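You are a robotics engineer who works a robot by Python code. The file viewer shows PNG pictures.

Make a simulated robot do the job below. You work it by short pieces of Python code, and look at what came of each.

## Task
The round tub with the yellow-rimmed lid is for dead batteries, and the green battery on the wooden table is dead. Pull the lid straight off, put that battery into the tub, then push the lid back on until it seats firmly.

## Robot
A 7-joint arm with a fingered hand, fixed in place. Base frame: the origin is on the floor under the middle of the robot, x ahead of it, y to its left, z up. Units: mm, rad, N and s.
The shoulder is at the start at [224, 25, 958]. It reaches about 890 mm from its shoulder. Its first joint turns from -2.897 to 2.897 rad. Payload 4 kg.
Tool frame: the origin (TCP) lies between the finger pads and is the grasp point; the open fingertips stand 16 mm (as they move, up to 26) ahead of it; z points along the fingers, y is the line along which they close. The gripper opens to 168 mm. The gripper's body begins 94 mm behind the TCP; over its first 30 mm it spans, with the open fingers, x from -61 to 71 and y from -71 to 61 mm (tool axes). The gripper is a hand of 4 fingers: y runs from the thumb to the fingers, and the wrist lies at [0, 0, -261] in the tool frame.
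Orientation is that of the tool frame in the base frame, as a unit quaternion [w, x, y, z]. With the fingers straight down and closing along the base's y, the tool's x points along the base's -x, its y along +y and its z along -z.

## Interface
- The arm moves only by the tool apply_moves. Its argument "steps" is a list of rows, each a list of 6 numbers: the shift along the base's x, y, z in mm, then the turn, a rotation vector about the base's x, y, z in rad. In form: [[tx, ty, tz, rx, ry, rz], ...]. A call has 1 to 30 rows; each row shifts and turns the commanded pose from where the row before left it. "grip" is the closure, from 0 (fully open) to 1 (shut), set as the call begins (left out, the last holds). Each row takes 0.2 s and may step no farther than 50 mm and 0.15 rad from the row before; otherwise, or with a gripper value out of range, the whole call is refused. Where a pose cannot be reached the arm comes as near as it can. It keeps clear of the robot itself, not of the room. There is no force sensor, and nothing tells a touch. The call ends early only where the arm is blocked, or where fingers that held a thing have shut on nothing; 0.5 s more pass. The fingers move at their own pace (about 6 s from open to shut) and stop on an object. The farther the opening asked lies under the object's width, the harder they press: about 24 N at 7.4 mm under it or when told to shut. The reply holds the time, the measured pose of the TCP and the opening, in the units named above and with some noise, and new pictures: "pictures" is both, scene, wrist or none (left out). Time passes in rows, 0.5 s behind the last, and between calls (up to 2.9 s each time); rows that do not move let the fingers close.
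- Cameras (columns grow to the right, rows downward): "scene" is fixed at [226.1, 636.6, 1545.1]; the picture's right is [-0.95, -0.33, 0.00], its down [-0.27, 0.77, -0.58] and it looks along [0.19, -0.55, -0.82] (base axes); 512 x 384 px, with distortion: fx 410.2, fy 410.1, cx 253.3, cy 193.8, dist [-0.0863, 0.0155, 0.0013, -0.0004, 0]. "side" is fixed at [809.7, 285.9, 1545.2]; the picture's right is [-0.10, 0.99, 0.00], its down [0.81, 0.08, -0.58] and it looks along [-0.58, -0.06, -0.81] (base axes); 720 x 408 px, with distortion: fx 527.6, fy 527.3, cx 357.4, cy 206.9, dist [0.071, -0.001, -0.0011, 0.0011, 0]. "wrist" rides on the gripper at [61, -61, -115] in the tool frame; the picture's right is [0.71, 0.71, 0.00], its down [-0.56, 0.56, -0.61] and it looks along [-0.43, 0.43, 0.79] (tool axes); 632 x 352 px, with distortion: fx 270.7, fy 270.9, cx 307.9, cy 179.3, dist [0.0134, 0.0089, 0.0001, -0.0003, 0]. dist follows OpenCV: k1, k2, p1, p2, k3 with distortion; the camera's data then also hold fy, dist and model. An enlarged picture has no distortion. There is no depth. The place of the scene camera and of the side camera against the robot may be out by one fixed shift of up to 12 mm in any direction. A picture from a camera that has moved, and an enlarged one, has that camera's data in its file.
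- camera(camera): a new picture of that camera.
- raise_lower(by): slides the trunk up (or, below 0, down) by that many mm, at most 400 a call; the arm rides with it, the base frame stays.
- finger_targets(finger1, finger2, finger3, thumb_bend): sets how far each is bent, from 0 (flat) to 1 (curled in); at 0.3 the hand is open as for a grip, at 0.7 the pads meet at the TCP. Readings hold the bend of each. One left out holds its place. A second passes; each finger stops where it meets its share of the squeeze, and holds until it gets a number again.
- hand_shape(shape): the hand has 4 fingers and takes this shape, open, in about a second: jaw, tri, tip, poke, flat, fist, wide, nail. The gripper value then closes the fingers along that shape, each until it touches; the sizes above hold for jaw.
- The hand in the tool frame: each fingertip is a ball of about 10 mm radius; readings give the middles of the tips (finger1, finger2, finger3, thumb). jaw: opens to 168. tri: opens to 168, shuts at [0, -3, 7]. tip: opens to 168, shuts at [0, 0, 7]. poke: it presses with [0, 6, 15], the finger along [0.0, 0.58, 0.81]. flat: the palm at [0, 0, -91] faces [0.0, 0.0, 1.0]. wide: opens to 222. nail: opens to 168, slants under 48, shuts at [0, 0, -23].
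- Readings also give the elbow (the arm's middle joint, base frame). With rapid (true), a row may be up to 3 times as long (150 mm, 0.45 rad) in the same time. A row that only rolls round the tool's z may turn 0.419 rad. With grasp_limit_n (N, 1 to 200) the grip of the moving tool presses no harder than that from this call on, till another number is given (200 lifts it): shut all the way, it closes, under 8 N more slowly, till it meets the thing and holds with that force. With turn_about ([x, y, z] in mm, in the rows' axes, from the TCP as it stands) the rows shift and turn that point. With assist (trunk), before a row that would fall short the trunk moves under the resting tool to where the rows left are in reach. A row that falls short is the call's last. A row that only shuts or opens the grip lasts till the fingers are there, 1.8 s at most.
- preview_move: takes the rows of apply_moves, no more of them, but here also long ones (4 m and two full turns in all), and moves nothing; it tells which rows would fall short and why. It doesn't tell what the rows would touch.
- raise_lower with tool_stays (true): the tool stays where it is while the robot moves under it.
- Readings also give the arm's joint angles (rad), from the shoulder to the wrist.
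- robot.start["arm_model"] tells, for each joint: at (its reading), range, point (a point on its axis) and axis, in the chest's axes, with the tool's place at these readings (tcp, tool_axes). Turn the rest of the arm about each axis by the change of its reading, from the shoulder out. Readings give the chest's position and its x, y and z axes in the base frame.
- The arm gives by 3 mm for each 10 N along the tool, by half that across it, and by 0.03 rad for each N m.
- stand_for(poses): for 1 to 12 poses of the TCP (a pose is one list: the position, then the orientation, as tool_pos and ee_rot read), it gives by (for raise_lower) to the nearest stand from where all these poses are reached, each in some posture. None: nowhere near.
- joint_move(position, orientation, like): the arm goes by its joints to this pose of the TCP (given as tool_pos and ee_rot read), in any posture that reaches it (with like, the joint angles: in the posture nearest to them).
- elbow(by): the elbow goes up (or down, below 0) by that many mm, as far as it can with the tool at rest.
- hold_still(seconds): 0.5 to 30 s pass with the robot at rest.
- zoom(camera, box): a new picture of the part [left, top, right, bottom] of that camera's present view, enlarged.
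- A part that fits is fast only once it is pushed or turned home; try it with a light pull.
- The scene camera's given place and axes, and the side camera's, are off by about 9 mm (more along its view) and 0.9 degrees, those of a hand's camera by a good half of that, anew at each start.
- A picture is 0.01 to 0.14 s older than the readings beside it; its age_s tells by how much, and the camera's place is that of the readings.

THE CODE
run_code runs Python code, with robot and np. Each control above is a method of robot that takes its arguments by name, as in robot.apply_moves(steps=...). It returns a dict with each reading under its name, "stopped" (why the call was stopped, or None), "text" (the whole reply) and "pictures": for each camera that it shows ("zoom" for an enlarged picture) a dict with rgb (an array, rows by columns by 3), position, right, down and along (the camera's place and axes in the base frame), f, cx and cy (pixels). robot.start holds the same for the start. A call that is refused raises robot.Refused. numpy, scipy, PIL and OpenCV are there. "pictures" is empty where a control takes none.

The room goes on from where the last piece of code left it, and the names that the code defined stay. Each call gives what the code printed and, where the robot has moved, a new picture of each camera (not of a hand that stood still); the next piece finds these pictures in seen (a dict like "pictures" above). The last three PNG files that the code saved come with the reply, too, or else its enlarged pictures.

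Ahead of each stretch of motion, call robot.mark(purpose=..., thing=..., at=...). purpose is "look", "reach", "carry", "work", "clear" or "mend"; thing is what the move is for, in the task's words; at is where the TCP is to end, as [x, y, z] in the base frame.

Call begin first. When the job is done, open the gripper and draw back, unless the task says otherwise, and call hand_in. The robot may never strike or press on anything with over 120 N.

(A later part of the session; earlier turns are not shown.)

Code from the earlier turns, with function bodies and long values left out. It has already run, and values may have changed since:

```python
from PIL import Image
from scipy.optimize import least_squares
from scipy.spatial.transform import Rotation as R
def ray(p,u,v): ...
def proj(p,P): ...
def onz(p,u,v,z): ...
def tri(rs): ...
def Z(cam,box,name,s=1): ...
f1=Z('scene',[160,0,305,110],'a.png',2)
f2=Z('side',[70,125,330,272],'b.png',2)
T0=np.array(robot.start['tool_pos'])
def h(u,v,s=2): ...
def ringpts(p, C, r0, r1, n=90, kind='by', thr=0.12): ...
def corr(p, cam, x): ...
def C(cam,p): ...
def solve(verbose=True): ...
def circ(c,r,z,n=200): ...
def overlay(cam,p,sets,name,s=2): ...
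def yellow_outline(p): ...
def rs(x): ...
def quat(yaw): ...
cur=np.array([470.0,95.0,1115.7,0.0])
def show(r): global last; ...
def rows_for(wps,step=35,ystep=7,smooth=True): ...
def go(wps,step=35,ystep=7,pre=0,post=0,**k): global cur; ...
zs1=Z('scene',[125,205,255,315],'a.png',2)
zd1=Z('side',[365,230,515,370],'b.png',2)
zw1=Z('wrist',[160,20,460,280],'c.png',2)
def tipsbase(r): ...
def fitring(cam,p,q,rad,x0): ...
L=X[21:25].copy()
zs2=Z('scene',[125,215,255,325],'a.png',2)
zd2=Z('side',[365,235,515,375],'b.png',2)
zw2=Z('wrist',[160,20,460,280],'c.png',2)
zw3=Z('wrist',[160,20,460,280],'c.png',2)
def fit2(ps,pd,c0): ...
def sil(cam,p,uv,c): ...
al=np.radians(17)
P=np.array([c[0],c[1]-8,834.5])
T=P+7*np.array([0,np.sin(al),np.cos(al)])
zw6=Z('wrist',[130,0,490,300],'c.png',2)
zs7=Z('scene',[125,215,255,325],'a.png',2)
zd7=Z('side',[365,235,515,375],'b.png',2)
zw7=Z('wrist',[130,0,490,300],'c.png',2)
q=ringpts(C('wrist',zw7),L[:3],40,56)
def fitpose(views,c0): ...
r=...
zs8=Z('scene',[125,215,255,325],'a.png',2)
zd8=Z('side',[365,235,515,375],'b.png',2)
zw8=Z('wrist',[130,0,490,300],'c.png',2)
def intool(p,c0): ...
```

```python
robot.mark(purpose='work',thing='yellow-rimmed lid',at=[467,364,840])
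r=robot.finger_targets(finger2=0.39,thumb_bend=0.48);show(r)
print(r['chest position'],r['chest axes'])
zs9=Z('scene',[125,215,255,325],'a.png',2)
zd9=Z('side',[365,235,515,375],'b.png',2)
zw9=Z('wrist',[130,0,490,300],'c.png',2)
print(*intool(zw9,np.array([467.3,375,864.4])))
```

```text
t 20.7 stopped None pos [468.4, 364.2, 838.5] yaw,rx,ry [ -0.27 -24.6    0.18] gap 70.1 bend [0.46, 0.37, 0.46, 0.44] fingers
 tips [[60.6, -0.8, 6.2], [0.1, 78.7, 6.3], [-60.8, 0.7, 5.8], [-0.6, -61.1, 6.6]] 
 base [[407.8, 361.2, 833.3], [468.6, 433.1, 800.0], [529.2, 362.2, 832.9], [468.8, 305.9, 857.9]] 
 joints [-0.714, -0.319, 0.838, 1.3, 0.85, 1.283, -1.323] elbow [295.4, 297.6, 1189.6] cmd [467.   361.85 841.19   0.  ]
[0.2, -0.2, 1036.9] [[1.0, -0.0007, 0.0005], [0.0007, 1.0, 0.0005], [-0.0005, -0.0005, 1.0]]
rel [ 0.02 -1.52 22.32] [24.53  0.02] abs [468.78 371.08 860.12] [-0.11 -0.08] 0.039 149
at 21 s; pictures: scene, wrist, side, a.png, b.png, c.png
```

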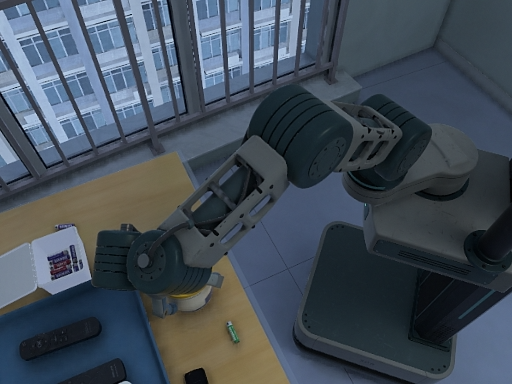

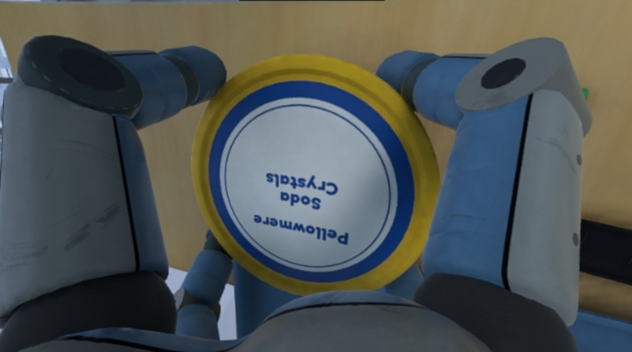

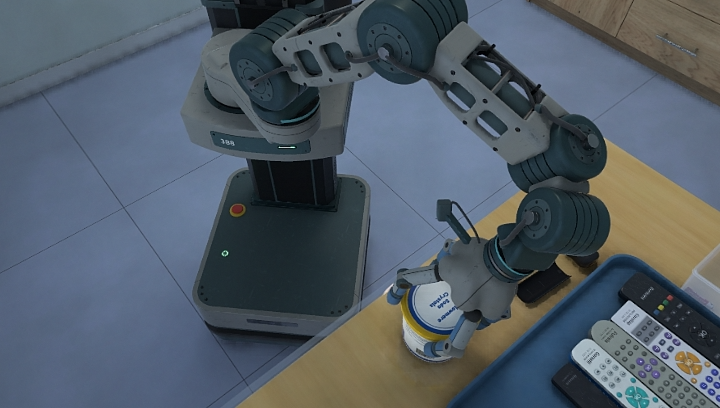

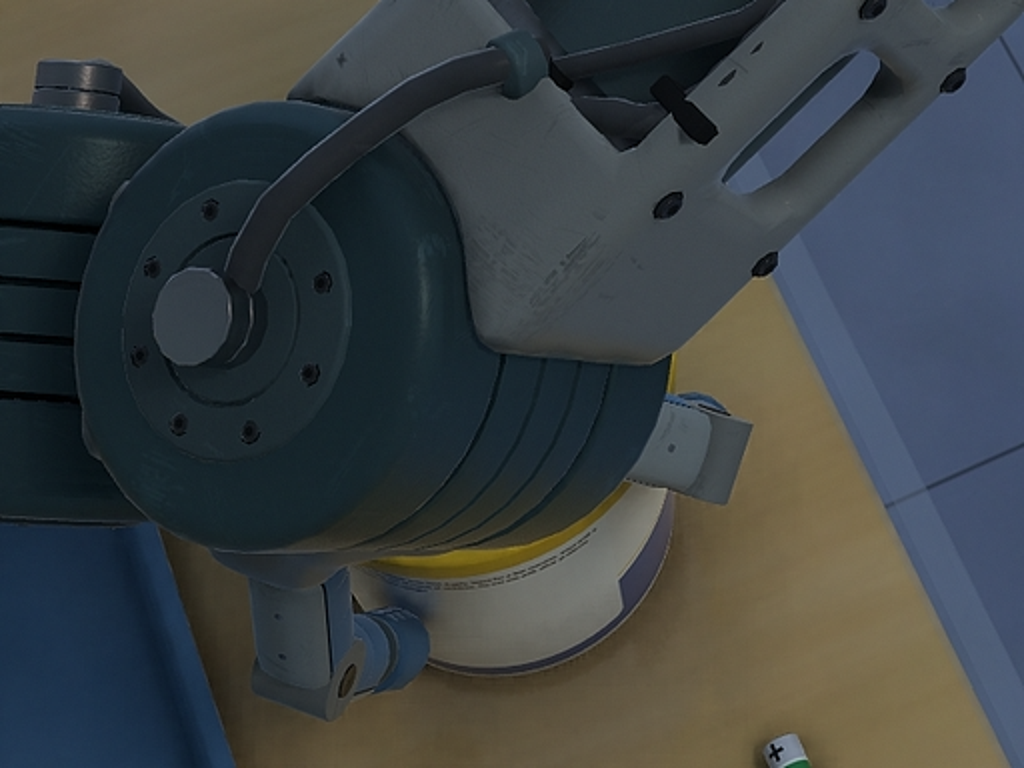

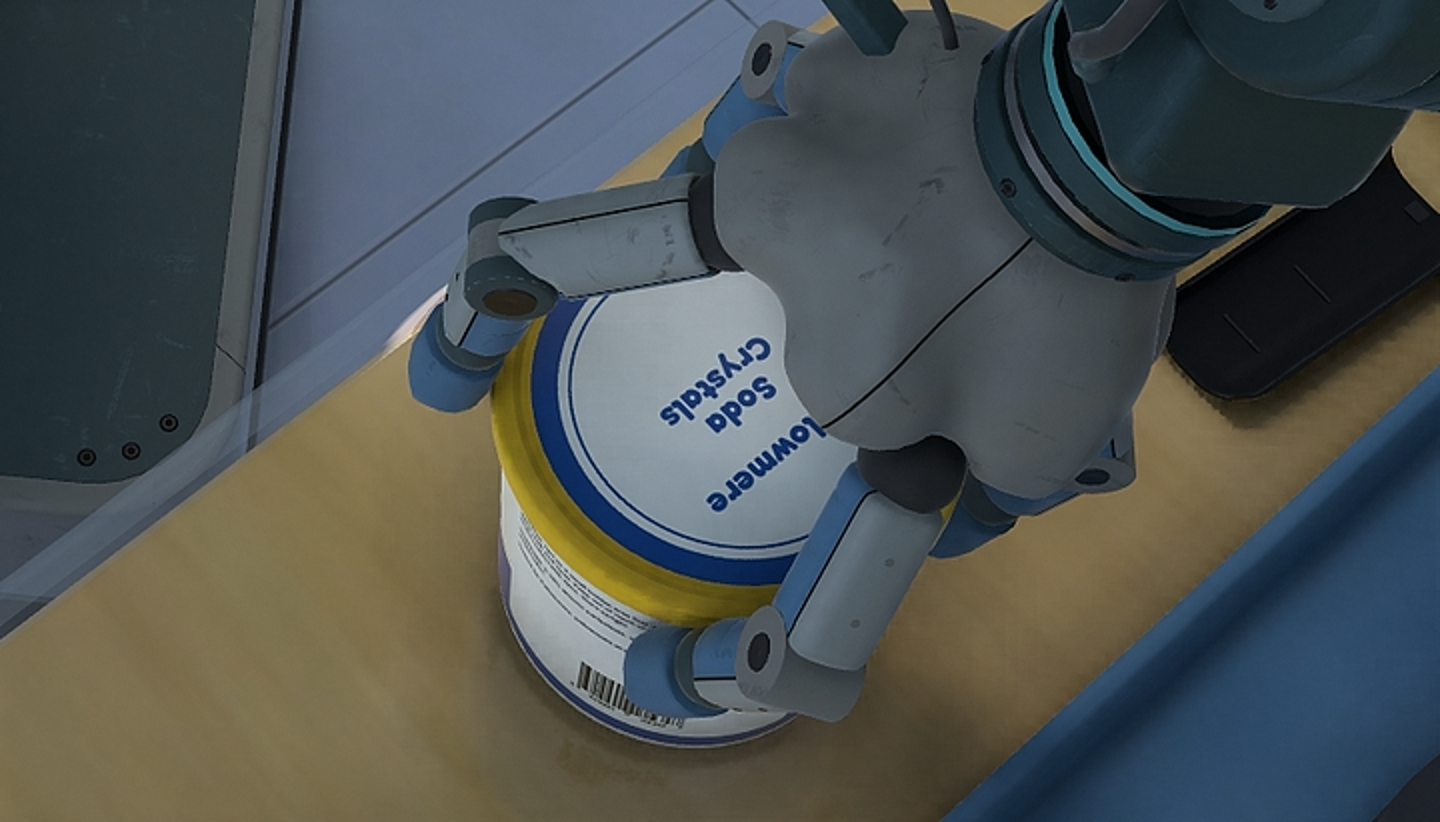

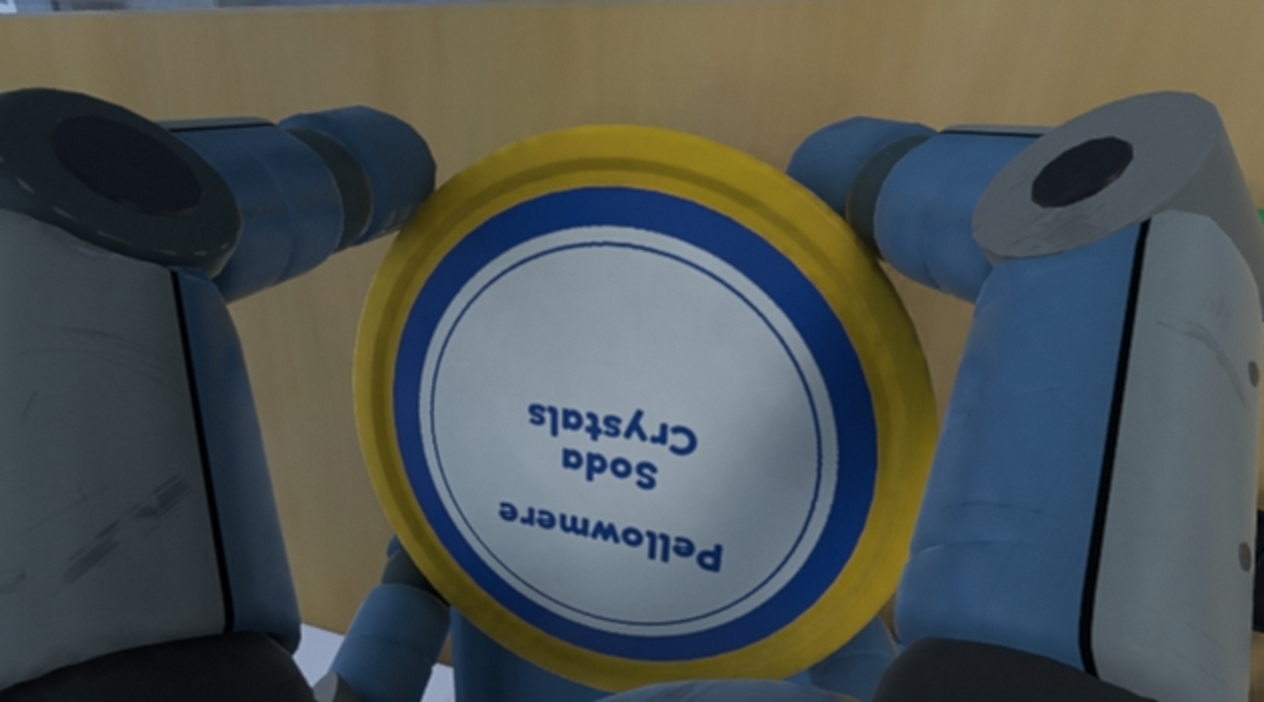

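```python
def tool2base(pos,rx,Pt):
    return np.array(pos)+(R.from_euler('x',rx,degrees=True)*R.from_quat([0,1,0,0])).apply(Pt)
def knuckle(obs):
    def f(x):
        o=[]
        for cam,p,pos,rx,fi,sgn,uv in obs:
            dr={'f1':(1,0),'f2':(0,1),'f3':(-1,0),'th':(0,-1)}[fi]
            Pt=np.array([dr[0]*x[0]+sgn[0]*x[2],dr[1]*x[0]+sgn[1]*x[2],x[1]])
            o.append(proj(C(cam,p),tool2base(pos,rx,Pt))[0]-h(*uv))
        return np.concatenate(o)
    s=least_squares(f,[80,-50,11]);return s.x,s.fun
p2=[466.3,366.6,863.8];p1=[467,366.4,911.8]
print('r65',knuckle([('side',zd2,p2,0,'f2',(-1,0),(1085,346)),('scene',zs2,p2,0,'f1',(0,1),(716,373)),('scene',zs2,p2,0,'f2',(1,0),(339,539)),('wrist',zw2,p2,0,'f1',(0,-1),(1166,140))]))
print('r79',knuckle([('side',zd1,p1,0,'f2',(-1,0),(1143,271)),('scene',zs1,p1,0,'f1',(0,1),(706,359)),('scene',zs1,p1,0,'f2',(1,0),(295,532)),('wrist',zw1,p1,0,'f1',(0,-1),(1192,132))]))
p7=[467.1,361.7,840.6]
print('r59',knuckle([('side',zd7,p7,-16.55,'f3',(0,-1),(719,633)),('wrist',zw7,p7,-16.55,'f1',(0,-1),(1077,174))]))
print('r93',knuckle([('side',f2,T0,0,'f2',(-1,0),(1122,160)),('scene',f1,T0,0,'f1',(0,1),(781,325)),('scene',f1,T0,0,'f2',(1,0),(403,436))]))
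a=Z('side',[410,315,470,365],'a.png',2)
b=Z('wrist',[350,35,470,135],'b.png',2)
c_=Z('wrist',[170,205,270,295],'c.png',2)
```

```text
r65 (array([ 77.46, -51.12,  10.45]), array([ 1.2 , -0.31, -0.09,  3.35,  0.49,  1.43,  0.08,  1.74]))
r79 (array([ 79.4 , -54.  ,  10.99]), array([ 3.52, -0.03, -0.66, -1.27, -1.01, -0.87, -1.08, -0.32]))
r59 (array([ 76.35, -52.28,  11.47]), array([ 1.59, -0.51, -0.28, -0.7 ]))
r93 (array([ 76.5 , -49.98,  11.06]), array([ 0.28,  0.39, -0.33, -0.17, -0.27, -0.25]))
at 21 s; pictures: a.png, b.png, c.png
```

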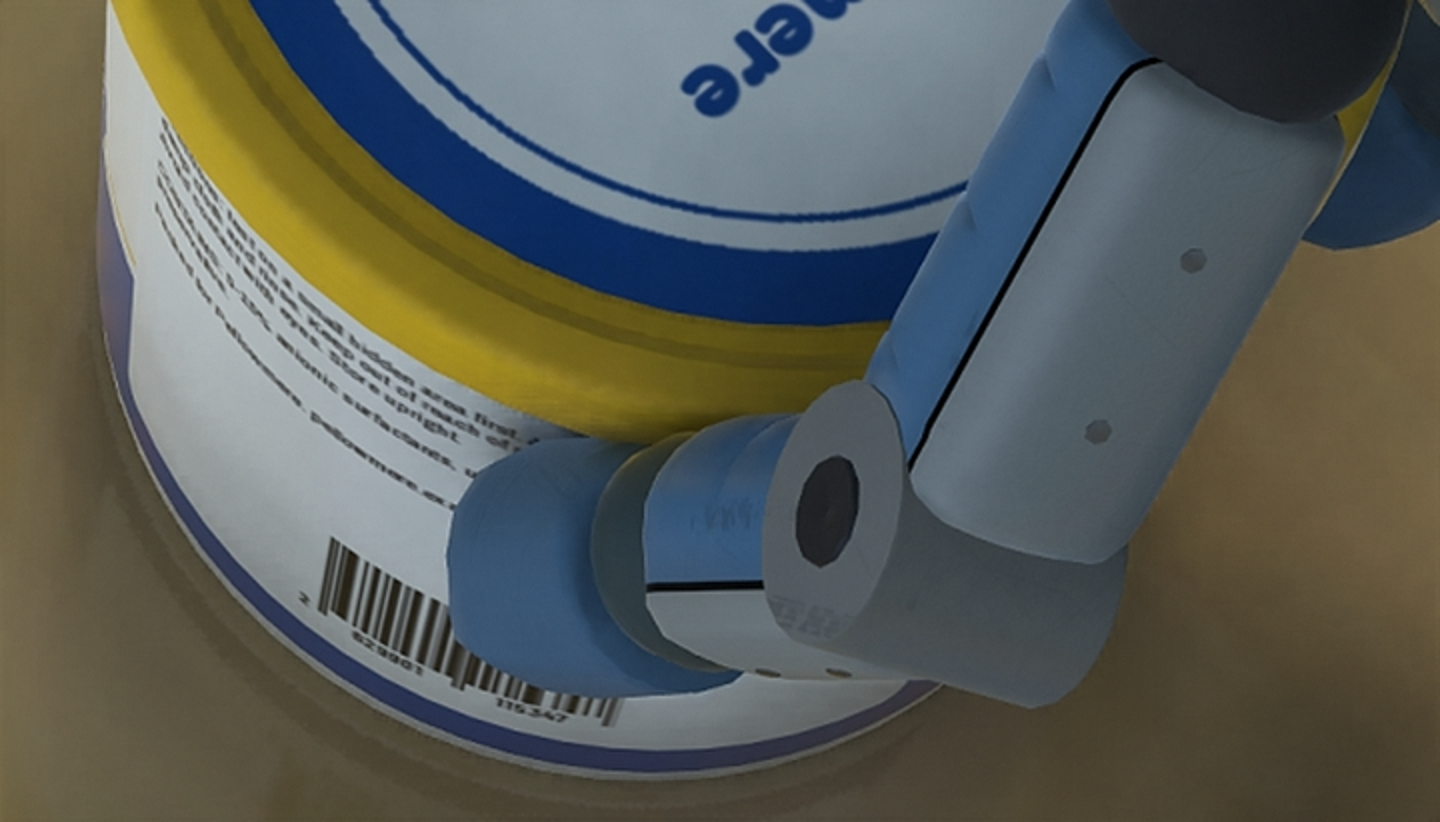

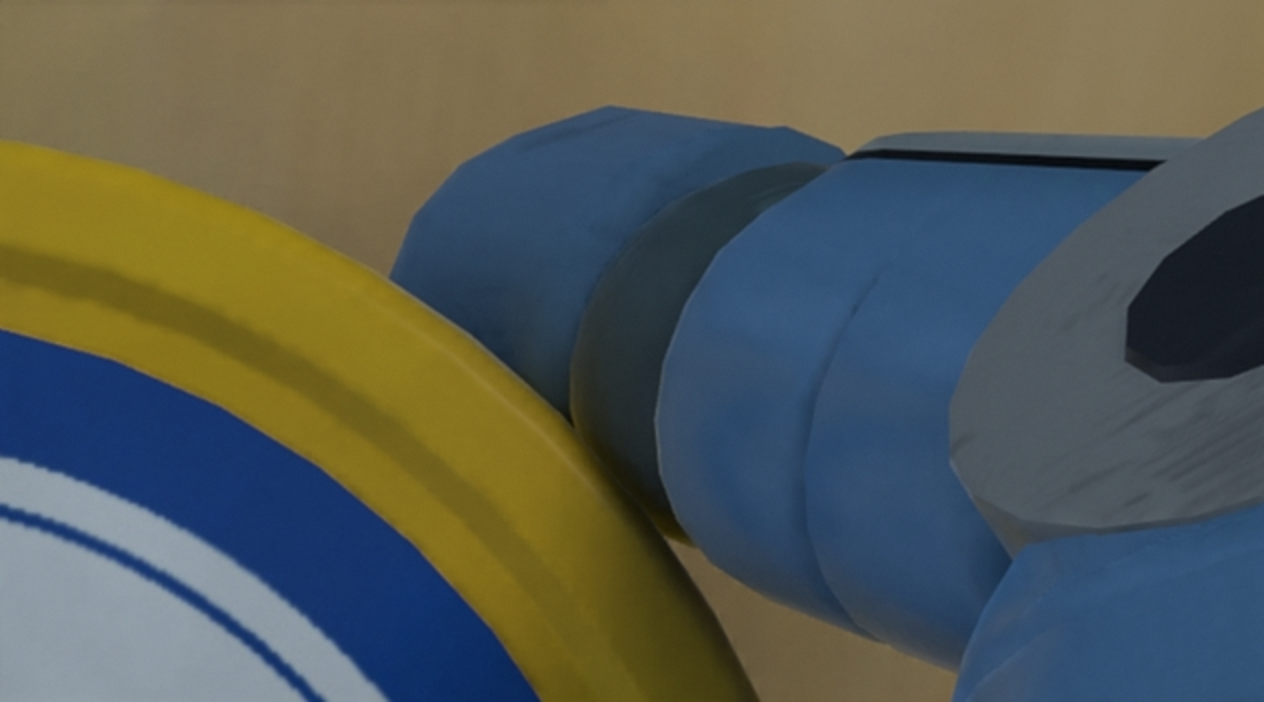

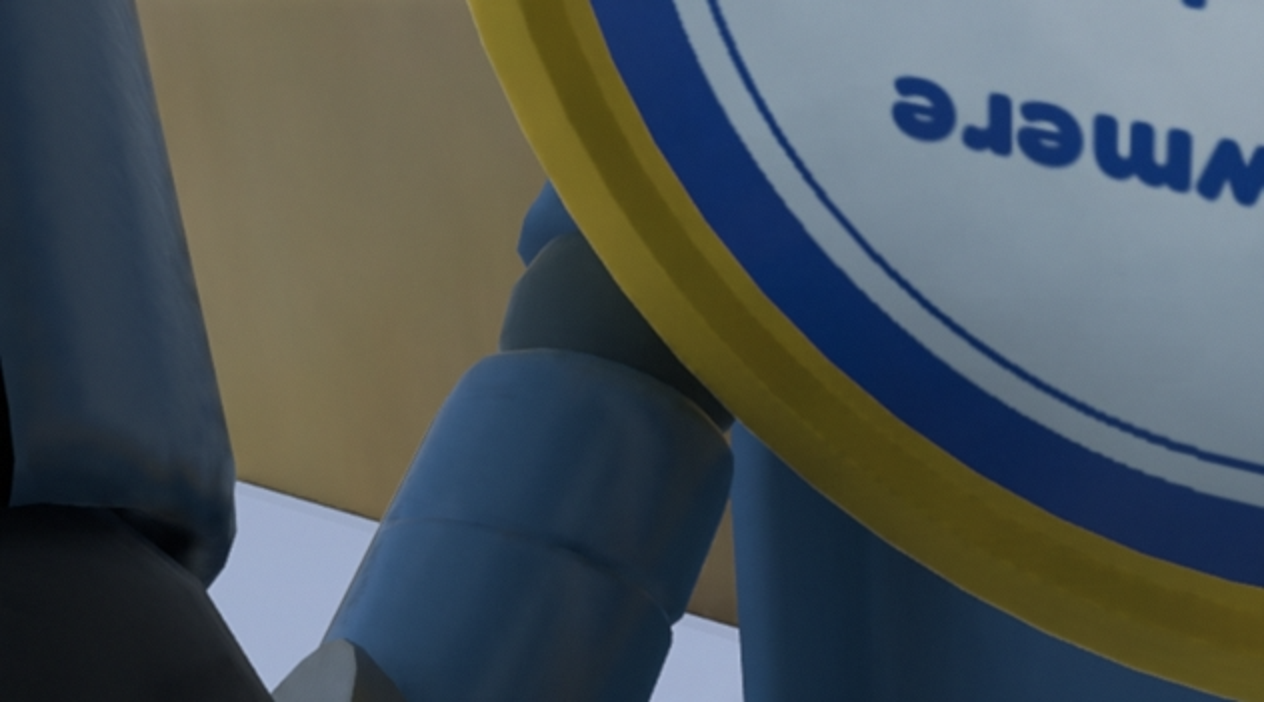

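```python
RD=R.from_quat([0,1,0,0])
def kn(r_):
    B=np.array([36.,-103.]);L1=65.7;L2=60.;t=np.array([r_,7.]);d=t-B;D=np.linalg.norm(d)
    a=(L1**2-L2**2+D*D)/(2*D);hh=np.sqrt(max(L1**2-a*a,0));e=d/D
    return B+a*e+hh*np.array([e[1],-e[0]])
print([kn(x) for x in(59,65,79,93)])
DIRS=[(1,0),(0,1),(-1,0),(0,-1)]
def dists(Tp,Rm,fi,r_,c):
    k=kn(r_);s=np.linspace(0,1,61)[:,None];rz=np.array([r_,7.])*(1-s)+k*s
    Pw=Tp+Rm.apply(np.c_[rz[:,0]*DIRS[fi][0],rz[:,0]*DIRS[fi][1],rz[:,1]])
    rad=np.where(s[:,0]>0.4,10.3,9.5)
    rho=np.hypot(Pw[:,0]-c[0],Pw[:,1]-c[1]);z=Pw[:,2]
    dl=np.hypot(np.maximum(rho-57.1,0),np.maximum(0,np.maximum(852.7-z,z-861.5)))-rad
    wall=49.3+0.047*(np.minimum(z,859)-755)
    dt=np.hypot(np.maximum(rho-wall,0),np.maximum(0,z-859))-rad
    return dl.min(),dt.min(),Pw[0],np.degrees(np.arctan2(rho[10]-rho[0],z[10]-z[0]))
def closeon(Tp,Rm,c):
    out=[]
    for fi in range(4):
        for r_ in np.arange(93,20,-0.2):
            dl,dt,p,sl=dists(Tp,Rm,fi,r_,c)
            if dl<-1.6 or dt<-3.1:break
        out.append((round(r_,1),round(dl,1),round(dt,1),round(p[2],1),round(sl)))
    return np.array(out)
c=np.array([468.6,371.2]);u=np.array([-1,-1,0])/2**.5;ax=np.array([-1,1,0])/2**.5
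for a_ in(12,14,16,18):
  for e in(-10,-5,0,5):
    Rm=R.from_rotvec(ax*np.radians(a_))*RD
    Pp=np.r_[c,852.5-(46-e*0.5)*np.tan(np.radians(a_))]+e*u
    Tp=Pp-Rm.apply([0,0,7]);o=closeon(Tp,Rm,c)
    print(a_,e,Tp,o[0],o[1])
```

```text
[array([ 75.68, -50.64]), array([ 77.12, -51.76]), array([ 78.62, -53.  ]), array([ 75.25, -50.32])]
12 -10 [476.7  379.3  848.51] [ 72.6  -1.7   1.3 852.3  -2. ] [ 52.4   1.8  -3.3 834.   30. ]
12 -5 [473.16 375.76 849.04] [ 69.   -1.7   1.2 852.3   1. ] [ 56.4   1.1  -3.1 833.9  27. ]
12 0 [469.63 372.23 849.57] [ 65.6  -1.7   1.5 852.4   3. ] [ 60.    0.3  -3.2 833.9  24. ]
12 5 [466.09 368.69 850.1 ] [ 62.   -1.7   1.5 852.4   5. ] [ 63.4  -0.7  -3.2 833.9  21. ]
14 -10 [476.87 379.47 846.58] [ 73.2  -1.6   1.4 852.3  -4. ] [ 52.6   3.8  -3.1 830.8  32. ]
14 -5 [473.33 375.93 847.2 ] [ 69.4  -1.7   1.2 852.3  -1. ] [ 56.4   2.8  -3.2 830.8  29. ]
14 0 [469.8  372.4  847.82] [ 65.8  -1.8   1.3 852.3   1. ] [ 60.    1.8  -3.2 830.8  26. ]
14 5 [466.26 368.86 848.45] [ 62.2  -1.7   1.5 852.3   4. ] [ 63.4   0.8  -3.3 830.8  22. ]
16 -10 [477.04 379.64 844.6 ] [ 73.8  -1.6   1.5 852.3  -5. ] [ 52.6   5.8  -3.2 827.6  33. ]
16 -5 [473.5  376.1  845.32] [ 70.   -1.7   1.3 852.2  -3. ] [ 56.6   4.6  -3.1 827.6  30. ]
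16 0 [469.96 372.56 846.04] [ 66.2  -1.7   1.2 852.2   0. ] [ 60.2   3.3  -3.2 827.6  27. ]
16 5 [466.43 369.03 846.76] [ 62.6  -1.6   1.5 852.2   2. ] [ 63.6   1.9  -3.2 827.6  24. ]
18 -10 [477.2  379.8  842.59] [ 74.4  -1.7   1.5 852.2  -7. ] [ 52.8   7.5  -3.2 824.4  35. ]
18 -5 [473.67 376.27 843.4 ] [ 70.8  -1.6   1.5 852.2  -5. ] [ 56.6   6.1  -3.3 824.4  32. ]
18 0 [470.13 372.73 844.21] [ 66.8  -1.7   1.3 852.2  -2. ] [ 60.4   4.9  -3.1 824.4  28. ]
18 5 [466.59 369.19 845.02] [ 62.8  -1.8   1.2 852.1   1. ] [ 63.8   3.5  -3.1 824.4  25. ]
at 21 s; pictures: none, as the robot has not moved
```

```python
Rc=R.from_rotvec([-al-0.145,0,0])*RD
Tc=(P+[0,0,-6])-Rc.apply([0,0,7]);print(Tc)
def pose_rows(Tn,Rn,n):
    w=np.array([min(1,(i+1)/2,(n-i)/2) for i in range(n)]);w/=w.sum()
    d=np.array(Tn)-Tc;rv=(Rn*Rc.inv()).as_rotvec()
    return [[*map(float,d*k),*map(float,rv*k)] for k in w]
Tn=np.array([469.1,371.7,847.3]);Rn=R.from_rotvec(ax*np.radians(14))*RD
rows=pose_rows(Tn,Rn,7)
print(robot.preview_move(steps=rows+[[-10,-10,-12,*(ax*0.2)]])['text'])
robot.mark(purpose='mend',thing='tub and its lid',at=Tn.tolist())
r=robot.apply_moves(steps=[[0]*6],grip=0.12,grasp_limit_n=200);show(r)
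r=robot.apply_moves(steps=rows);Tc,Rc=Tn,Rn;cur[:3]=Tc;show(r)
def dev(r):
    q=r['ee_rot'];Rm=R.from_quat([*q[1:],q[0]])
    print(' deflection',np.array(r['tool_pos'])-Tc,np.degrees((Rm*Rc.inv()).as_rotvec()),'chest',r['chest position'],r['chest axes'][2])
dev(r)
zs10=Z('scene',[125,215,255,325],'a.png',2)
zd10=Z('side',[365,235,515,375],'b.png',2)
zw10=Z('wrist',[130,0,490,300],'c.png',2)
print(*intool(zw10,np.r_[c,860]))
```

```text
[467.   362.79 834.83]
every row is in reach
fingertips at the last pose, as now bent (base frame): [[401.0, 363.0, 848.0], [454.0, 434.0, 806.0], [515.0, 357.0, 812.0], [460.0, 302.0, 848.0]]
t 22.9 stopped None pos [468.5, 362.0, 834.7] yaw,rx,ry [ -0.03 -25.43   0.12] gap 147.0 bend [0.35, 0.35, 0.35, 0.35] jaw
 tips [[84.3, -0.5, 5.8], [-0.2, 83.9, 6.7], [-83.9, 0.6, 7.5], [0.1, -82.8, 7.1]] 
 base [[384.2, 359.1, 829.8], [468.6, 434.9, 792.6], [552.4, 359.3, 827.5], [468.4, 284.2, 863.8]] 
 joints [-0.714, -0.319, 0.848, 1.307, 0.853, 1.278, -1.323] elbow [298.2, 298.8, 1182.9] cmd [467.   361.85 841.19   0.  ]
t 24.5 stopped None pos [468.9, 370.7, 847.3] yaw,rx,ry [-0.84 -9.83  9.74] gap 147.0 bend [0.35, 0.35, 0.35, 0.35] jaw
 tips [[84.3, -0.5, 5.8], [-0.2, 83.9, 6.7], [-83.9, 0.6, 7.5], [0.1, -82.8, 7.1]] 
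 base [[384.8, 370.4, 855.8], [466.8, 452.2, 826.4], [550.4, 368.8, 825.9], [468.8, 287.9, 854.6]] 
 joints [-0.641, -0.141, 0.658, 1.475, 0.012, 1.251, -0.801] elbow [326.3, 233.3, 1221.6] cmd [469.1 371.7 847.3   0. ]
 deflection [-0.2 -1.   0. ] [ 0.02 -0.25  0.02] chest [0.5, 0.2, 1036.9] [-0.0001, 0.0, 1.0]
rel [-2.51 -1.78 12.06] [ 9.79 -9.62] abs [468.24 371.42 858.39] [-0.19 -0.04] 0.03 180
at 25 s; pictures: scene, wrist, side, a.png, b.png, c.png
```

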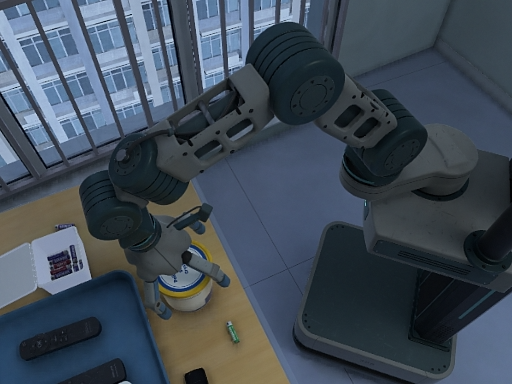

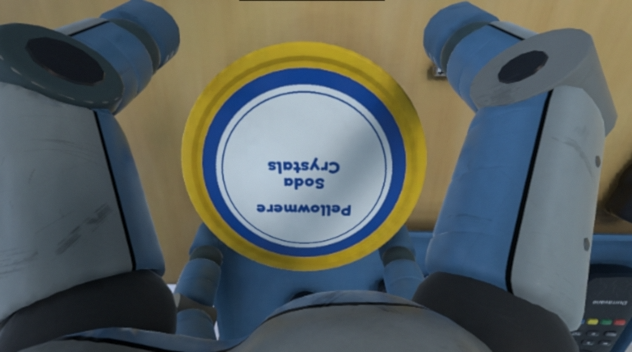

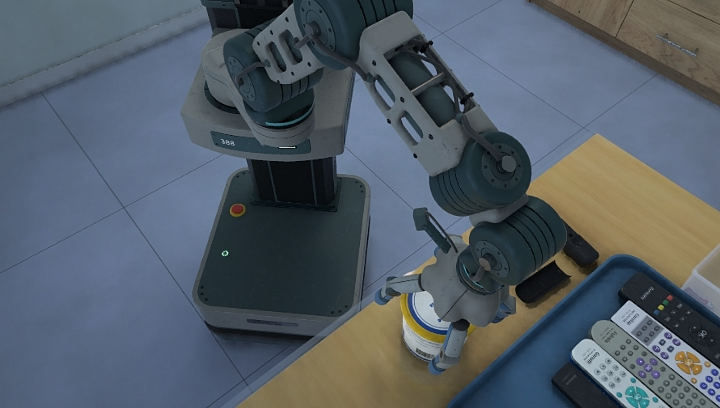

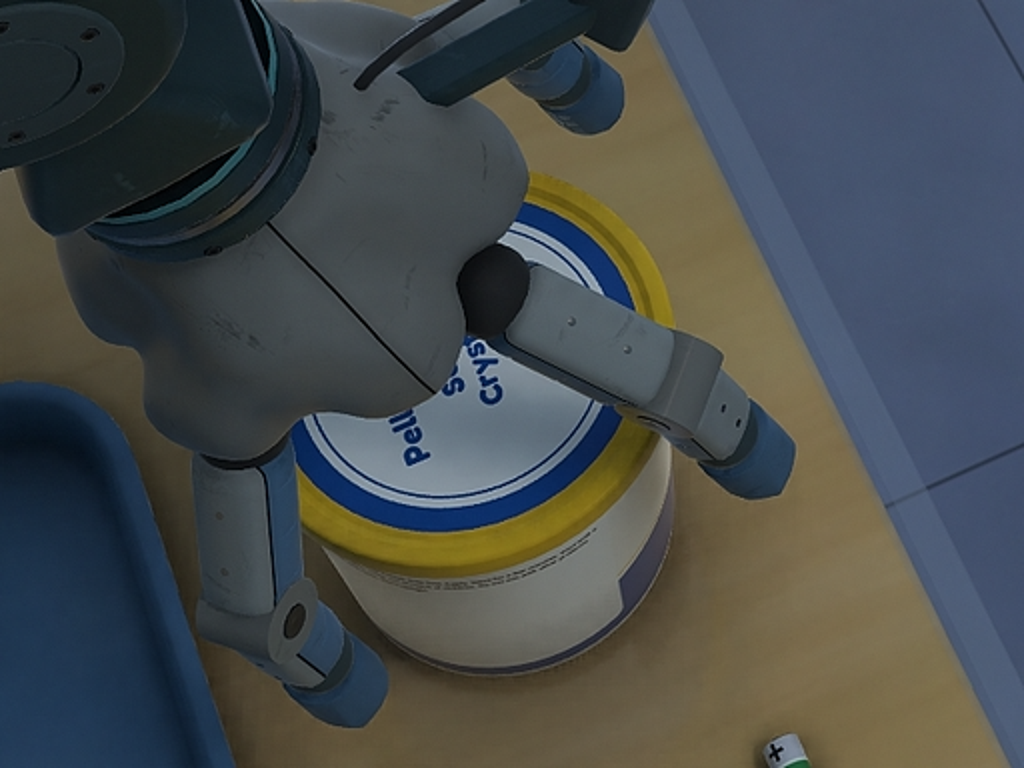

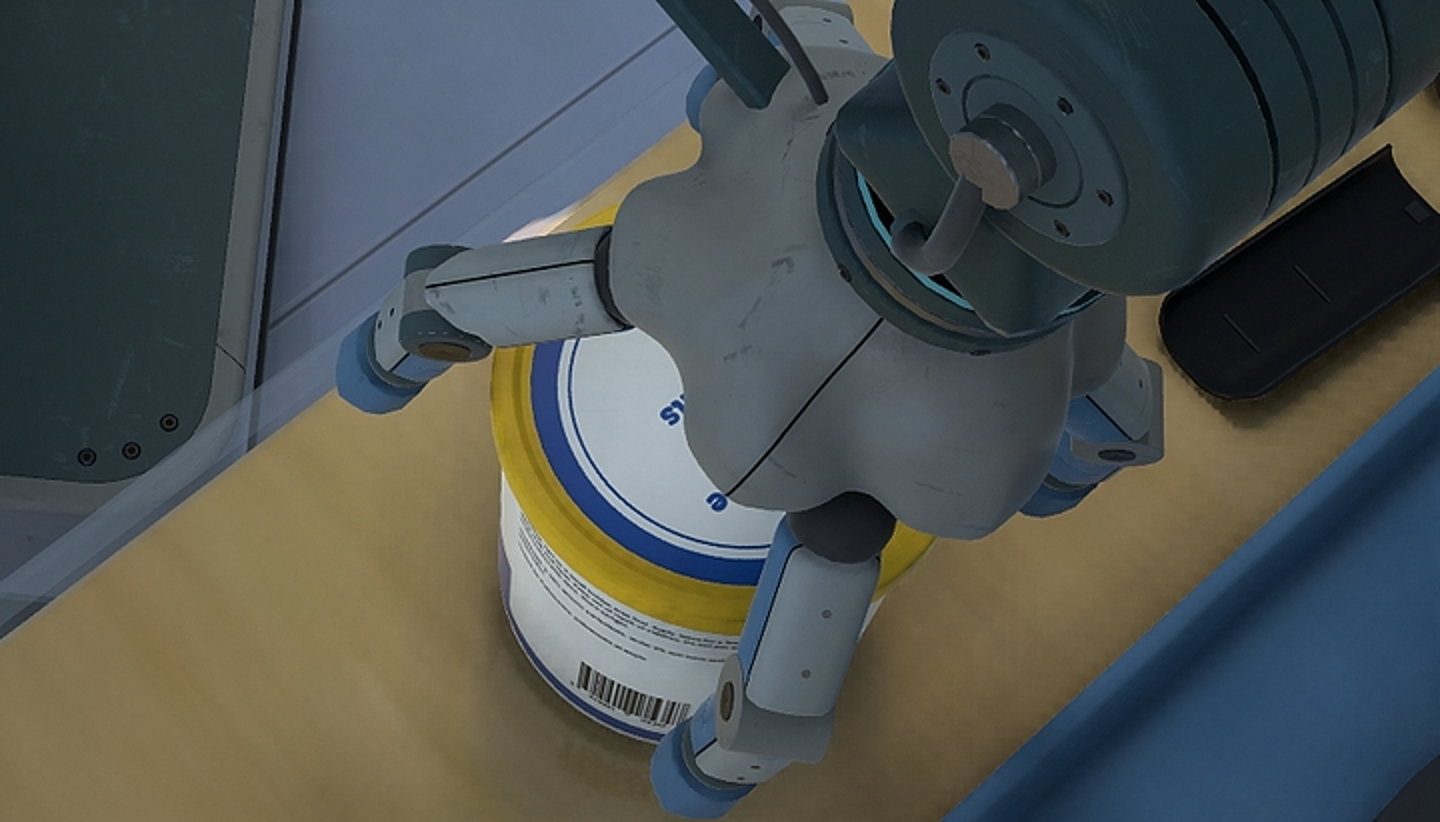

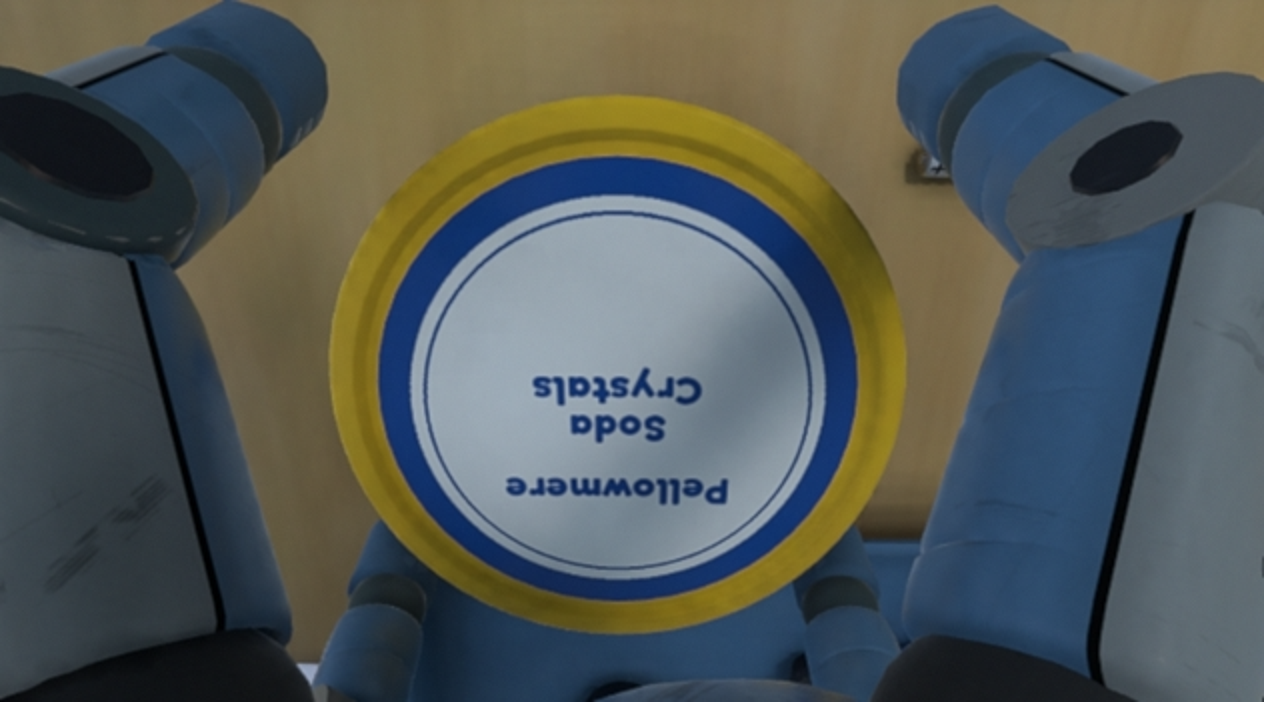

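```python
robot.mark(purpose='reach',thing='tub and its lid',at=Tc.tolist())
r=robot.apply_moves(steps=[[0]*6],grip=0.48);show(r);dev(r)
zw11=Z('wrist',[130,0,490,300],'a.png',2)
print(*intool(zw11,np.r_[c,860]))
piv=np.r_[c,831]-37*u
steps=[(2.5,1,.01),(2.5,1,.02),(2,1,.025),(1,1,.025),(0.5,0.5,.02)]
def pry(steps):
    global Tc,Rc,piv
    rows=[[*map(float,u*s+[0,0,-dz]),*map(float,ax*t)] for dz,s,t in steps]
    tot=np.sum(rows,0);Q=R.from_rotvec(tot[3:]);ta=piv-Tc
    Tn=piv+tot[:3]-Q.apply(ta)
    robot.mark(purpose='work',thing='yellow-rimmed lid',at=Tn.round(1).tolist())
    r=robot.apply_moves(steps=rows,turn_about=ta.tolist())
    piv=piv+tot[:3];Tc=Tn;Rc=Q*Rc;cur[:3]=Tc;show(r);dev(r);return r
r=pry(steps)
zs12=Z('scene',[125,215,255,325],'a.png',2)
zd12=Z('side',[365,235,515,375],'b.png',2)
zw12=Z('wrist',[130,0,490,300],'c.png',2)
print(*intool(zw12,np.r_[c,861]))
```

```text
t 25.9 stopped None pos [469.1, 370.5, 846.9] yaw,rx,ry [-0.83 -9.72  9.74] gap 105.9 bend [0.44, 0.44, 0.45, 0.45] jaw
 tips [[63.7, 0.4, 7.7], [-0.4, 64.2, 6.7], [-60.3, -0.3, 6.9], [0.4, -61.8, 6.0]] 
 base [[405.0, 370.5, 850.0], [467.5, 432.6, 829.5], [527.4, 368.2, 830.2], [468.6, 308.6, 851.6]] 
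 joints [-0.641, -0.14, 0.654, 1.48, 0.007, 1.244, -0.798] elbow [326.3, 230.0, 1223.7] cmd [469.1 371.7 847.3   0. ]
 deflection [ 0.  -1.2 -0.4] [ 0.14 -0.25  0.01] chest [0.6, 0.3, 1036.9] [0.0, 0.0001, 1.0]
rel [-2.11 -0.52 13.07] [ 9.28 -9.42] abs [469.73 372.42 859.8 ] [-0.51  0.2 ] 0.031 180
t 27.1 stopped None pos [471.5, 372.8, 849.4] yaw,rx,ry [ -1.4  -12.09  12.04] gap 103.9 bend [0.45, 0.44, 0.45, 0.45] jaw
 tips [[62.6, 0.1, 7.0], [-0.6, 63.9, 4.9], [-60.3, -0.3, 6.9], [0.1, -61.9, 5.9]] 
 base [[408.8, 372.9, 855.4], [469.8, 434.2, 831.2], [529.1, 369.6, 830.6], [471.4, 311.1, 856.8]] 
 joints [-0.648, -0.133, 0.724, 1.372, 0.017, 1.342, -0.805] elbow [334.3, 239.6, 1210.5] cmd [467.2  369.8  842.34   0.  ]
 deflection [4.3  3.   7.06] [ 1.75 -2.12 -0.07] chest [0.3, -0.0, 1036.9] [-0.0004, -0.0002, 1.0]
rel [-1.45  0.08 14.88] [ 10.92 -10.57] abs [473.54 375.64 863.54] [-1.22  1.26] 0.033 113
at 27 s; pictures: scene, wrist, side, a.png, b.png, c.png
```

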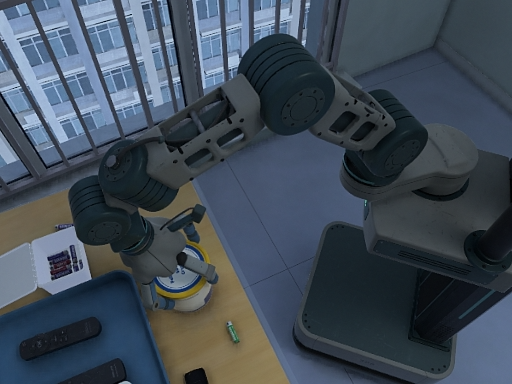

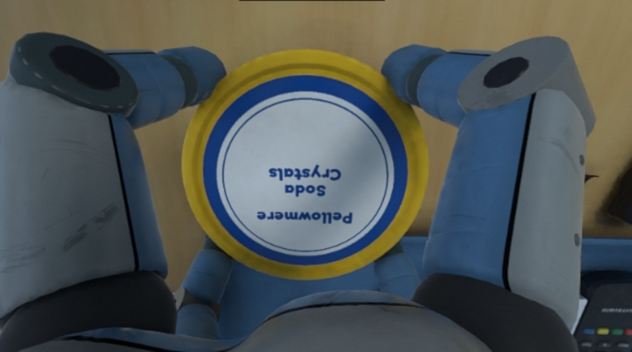

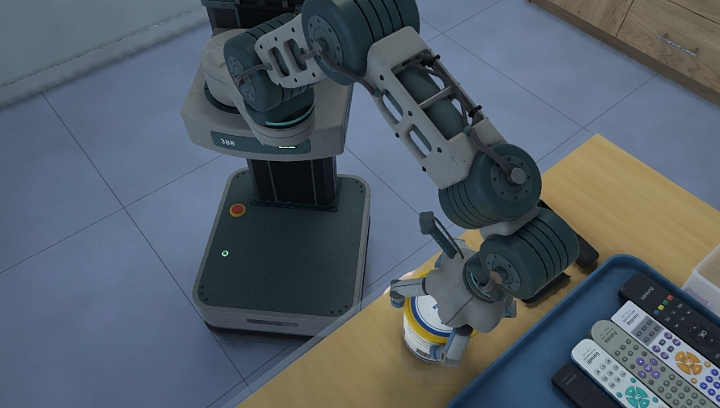

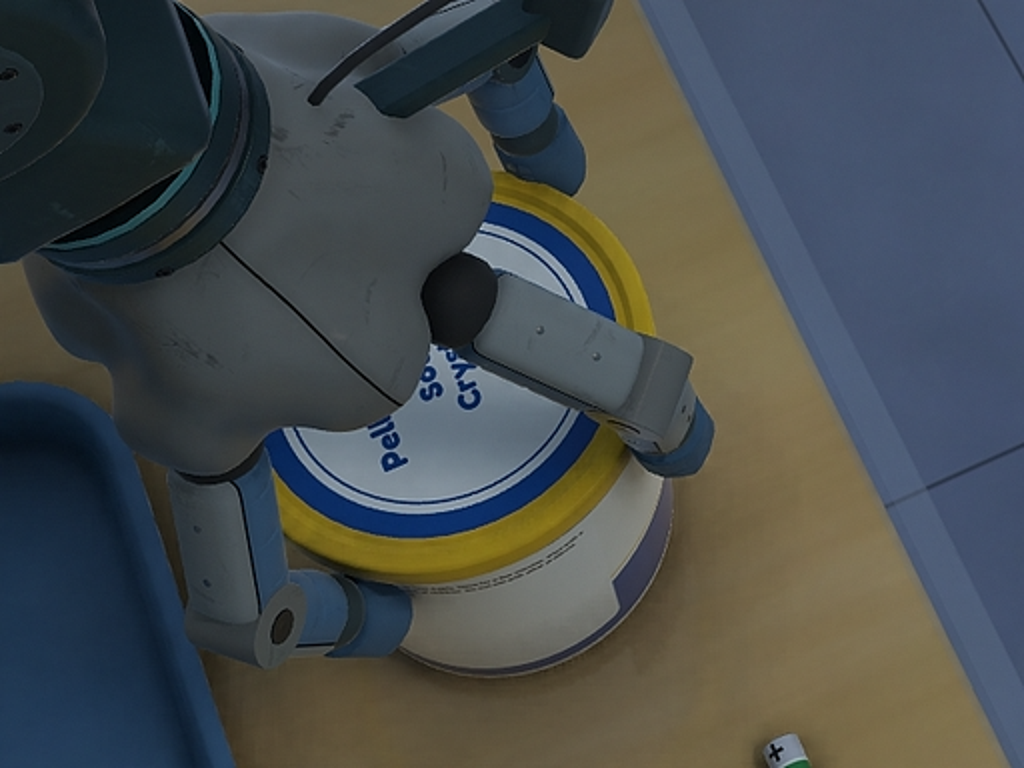

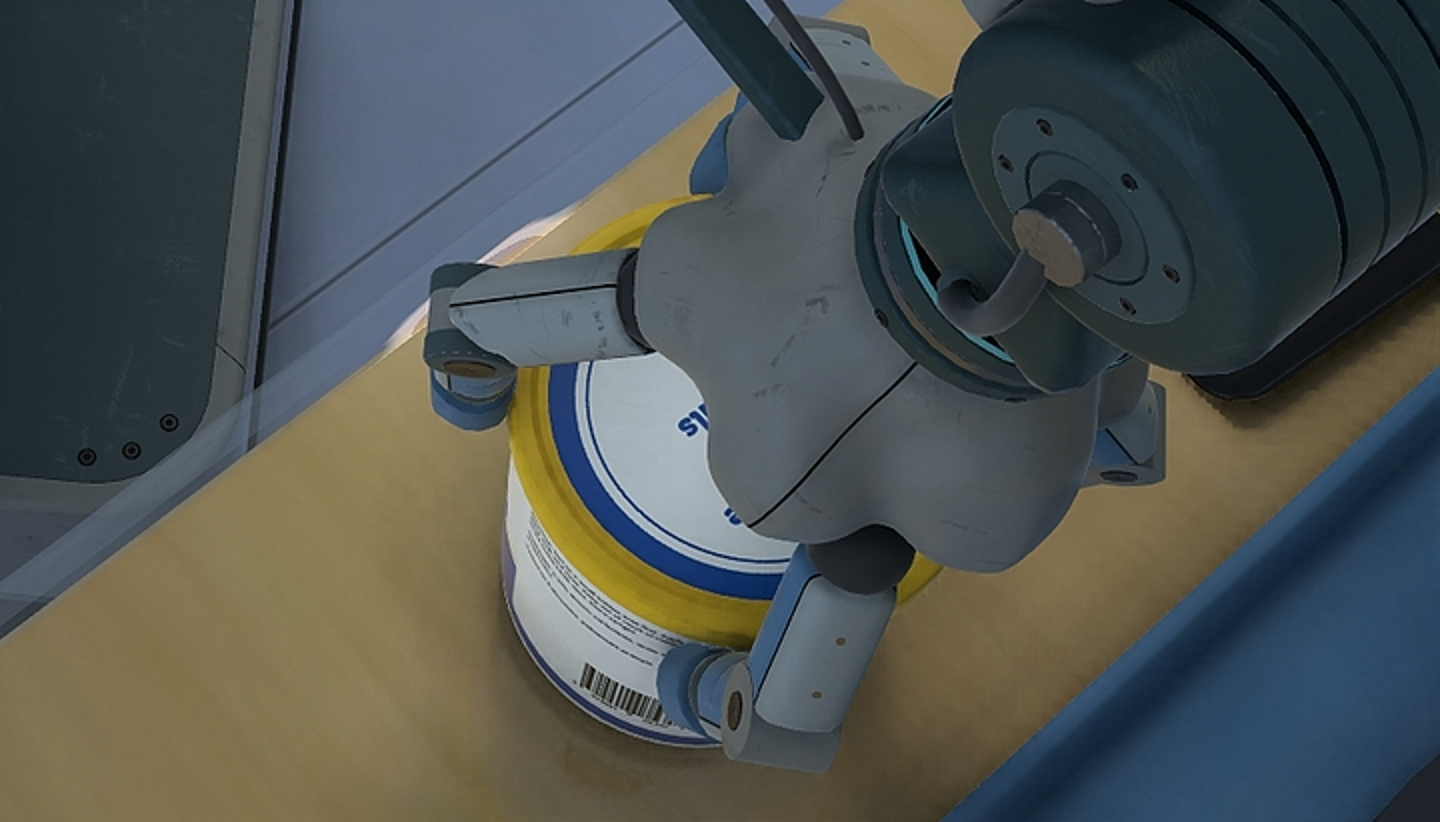

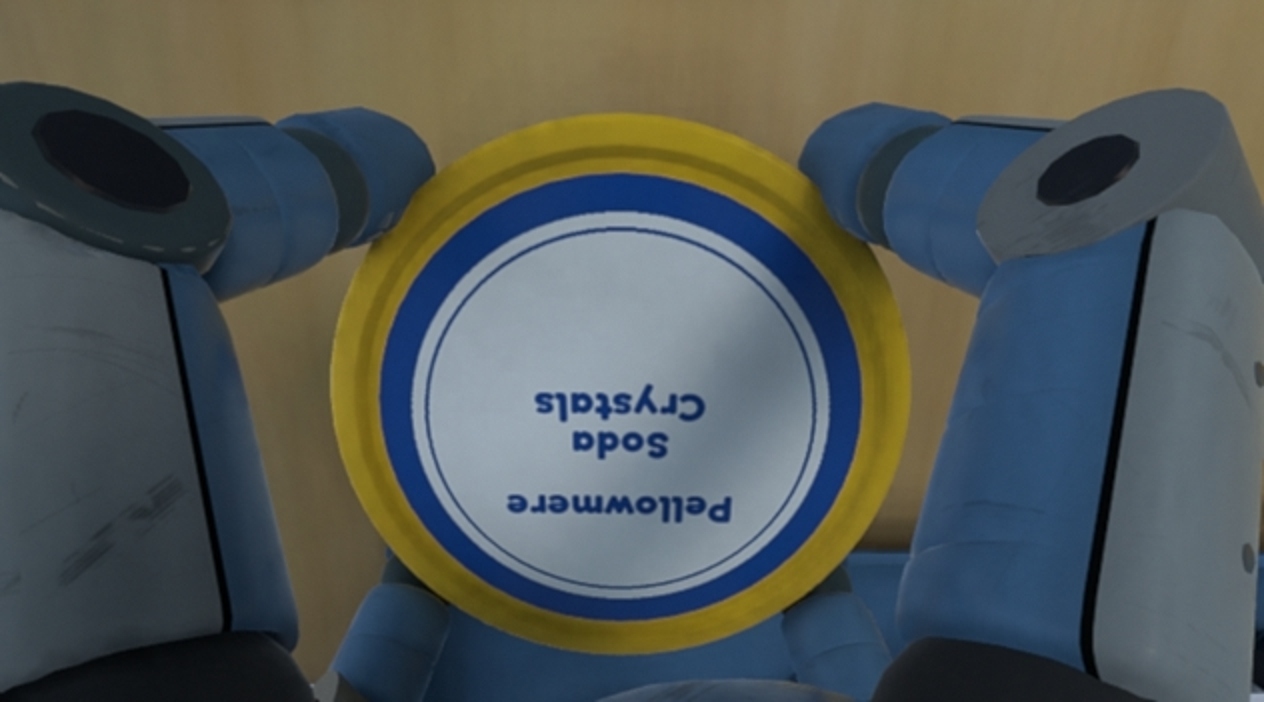

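```python
print(fitpose([('scene',zs10),('side',zd10)],np.r_[c,860]))
print(fitpose([('scene',zs12),('side',zd12)],np.array([472.5,375,862.5])))
print(*intool(zw12,np.array([473.5,375.6,863.5])))
def crop(p,box,s=6): 
    im=Image.fromarray(p['rgb']).crop(box);return np.array(im.resize((im.width*s,im.height*s),Image.BICUBIC))
Image.fromarray(np.vstack([crop(zs10,(160,230,350,345),5),crop(zs12,(160,230,350,345),5)])).save('a.png')
Image.fromarray(np.hstack([crop(zd10,(235,200,385,385),5),crop(zd12,(235,200,385,385),5)])).save('b.png')
```

```text
(array([469.4 , 371.56, 859.76]), array([ 0.14, -0.24]), np.float64(0.029), 141)
(array([473.26, 375.67, 862.45]), array([-0.69,  0.92]), np.float64(0.029), 141)
rel [-1.44  0.1  14.87] [ 11.09 -10.78] abs [473.56 375.65 863.52] [-1.05  1.04] 0.028 180
at 27 s; pictures: a.png, b.png
```

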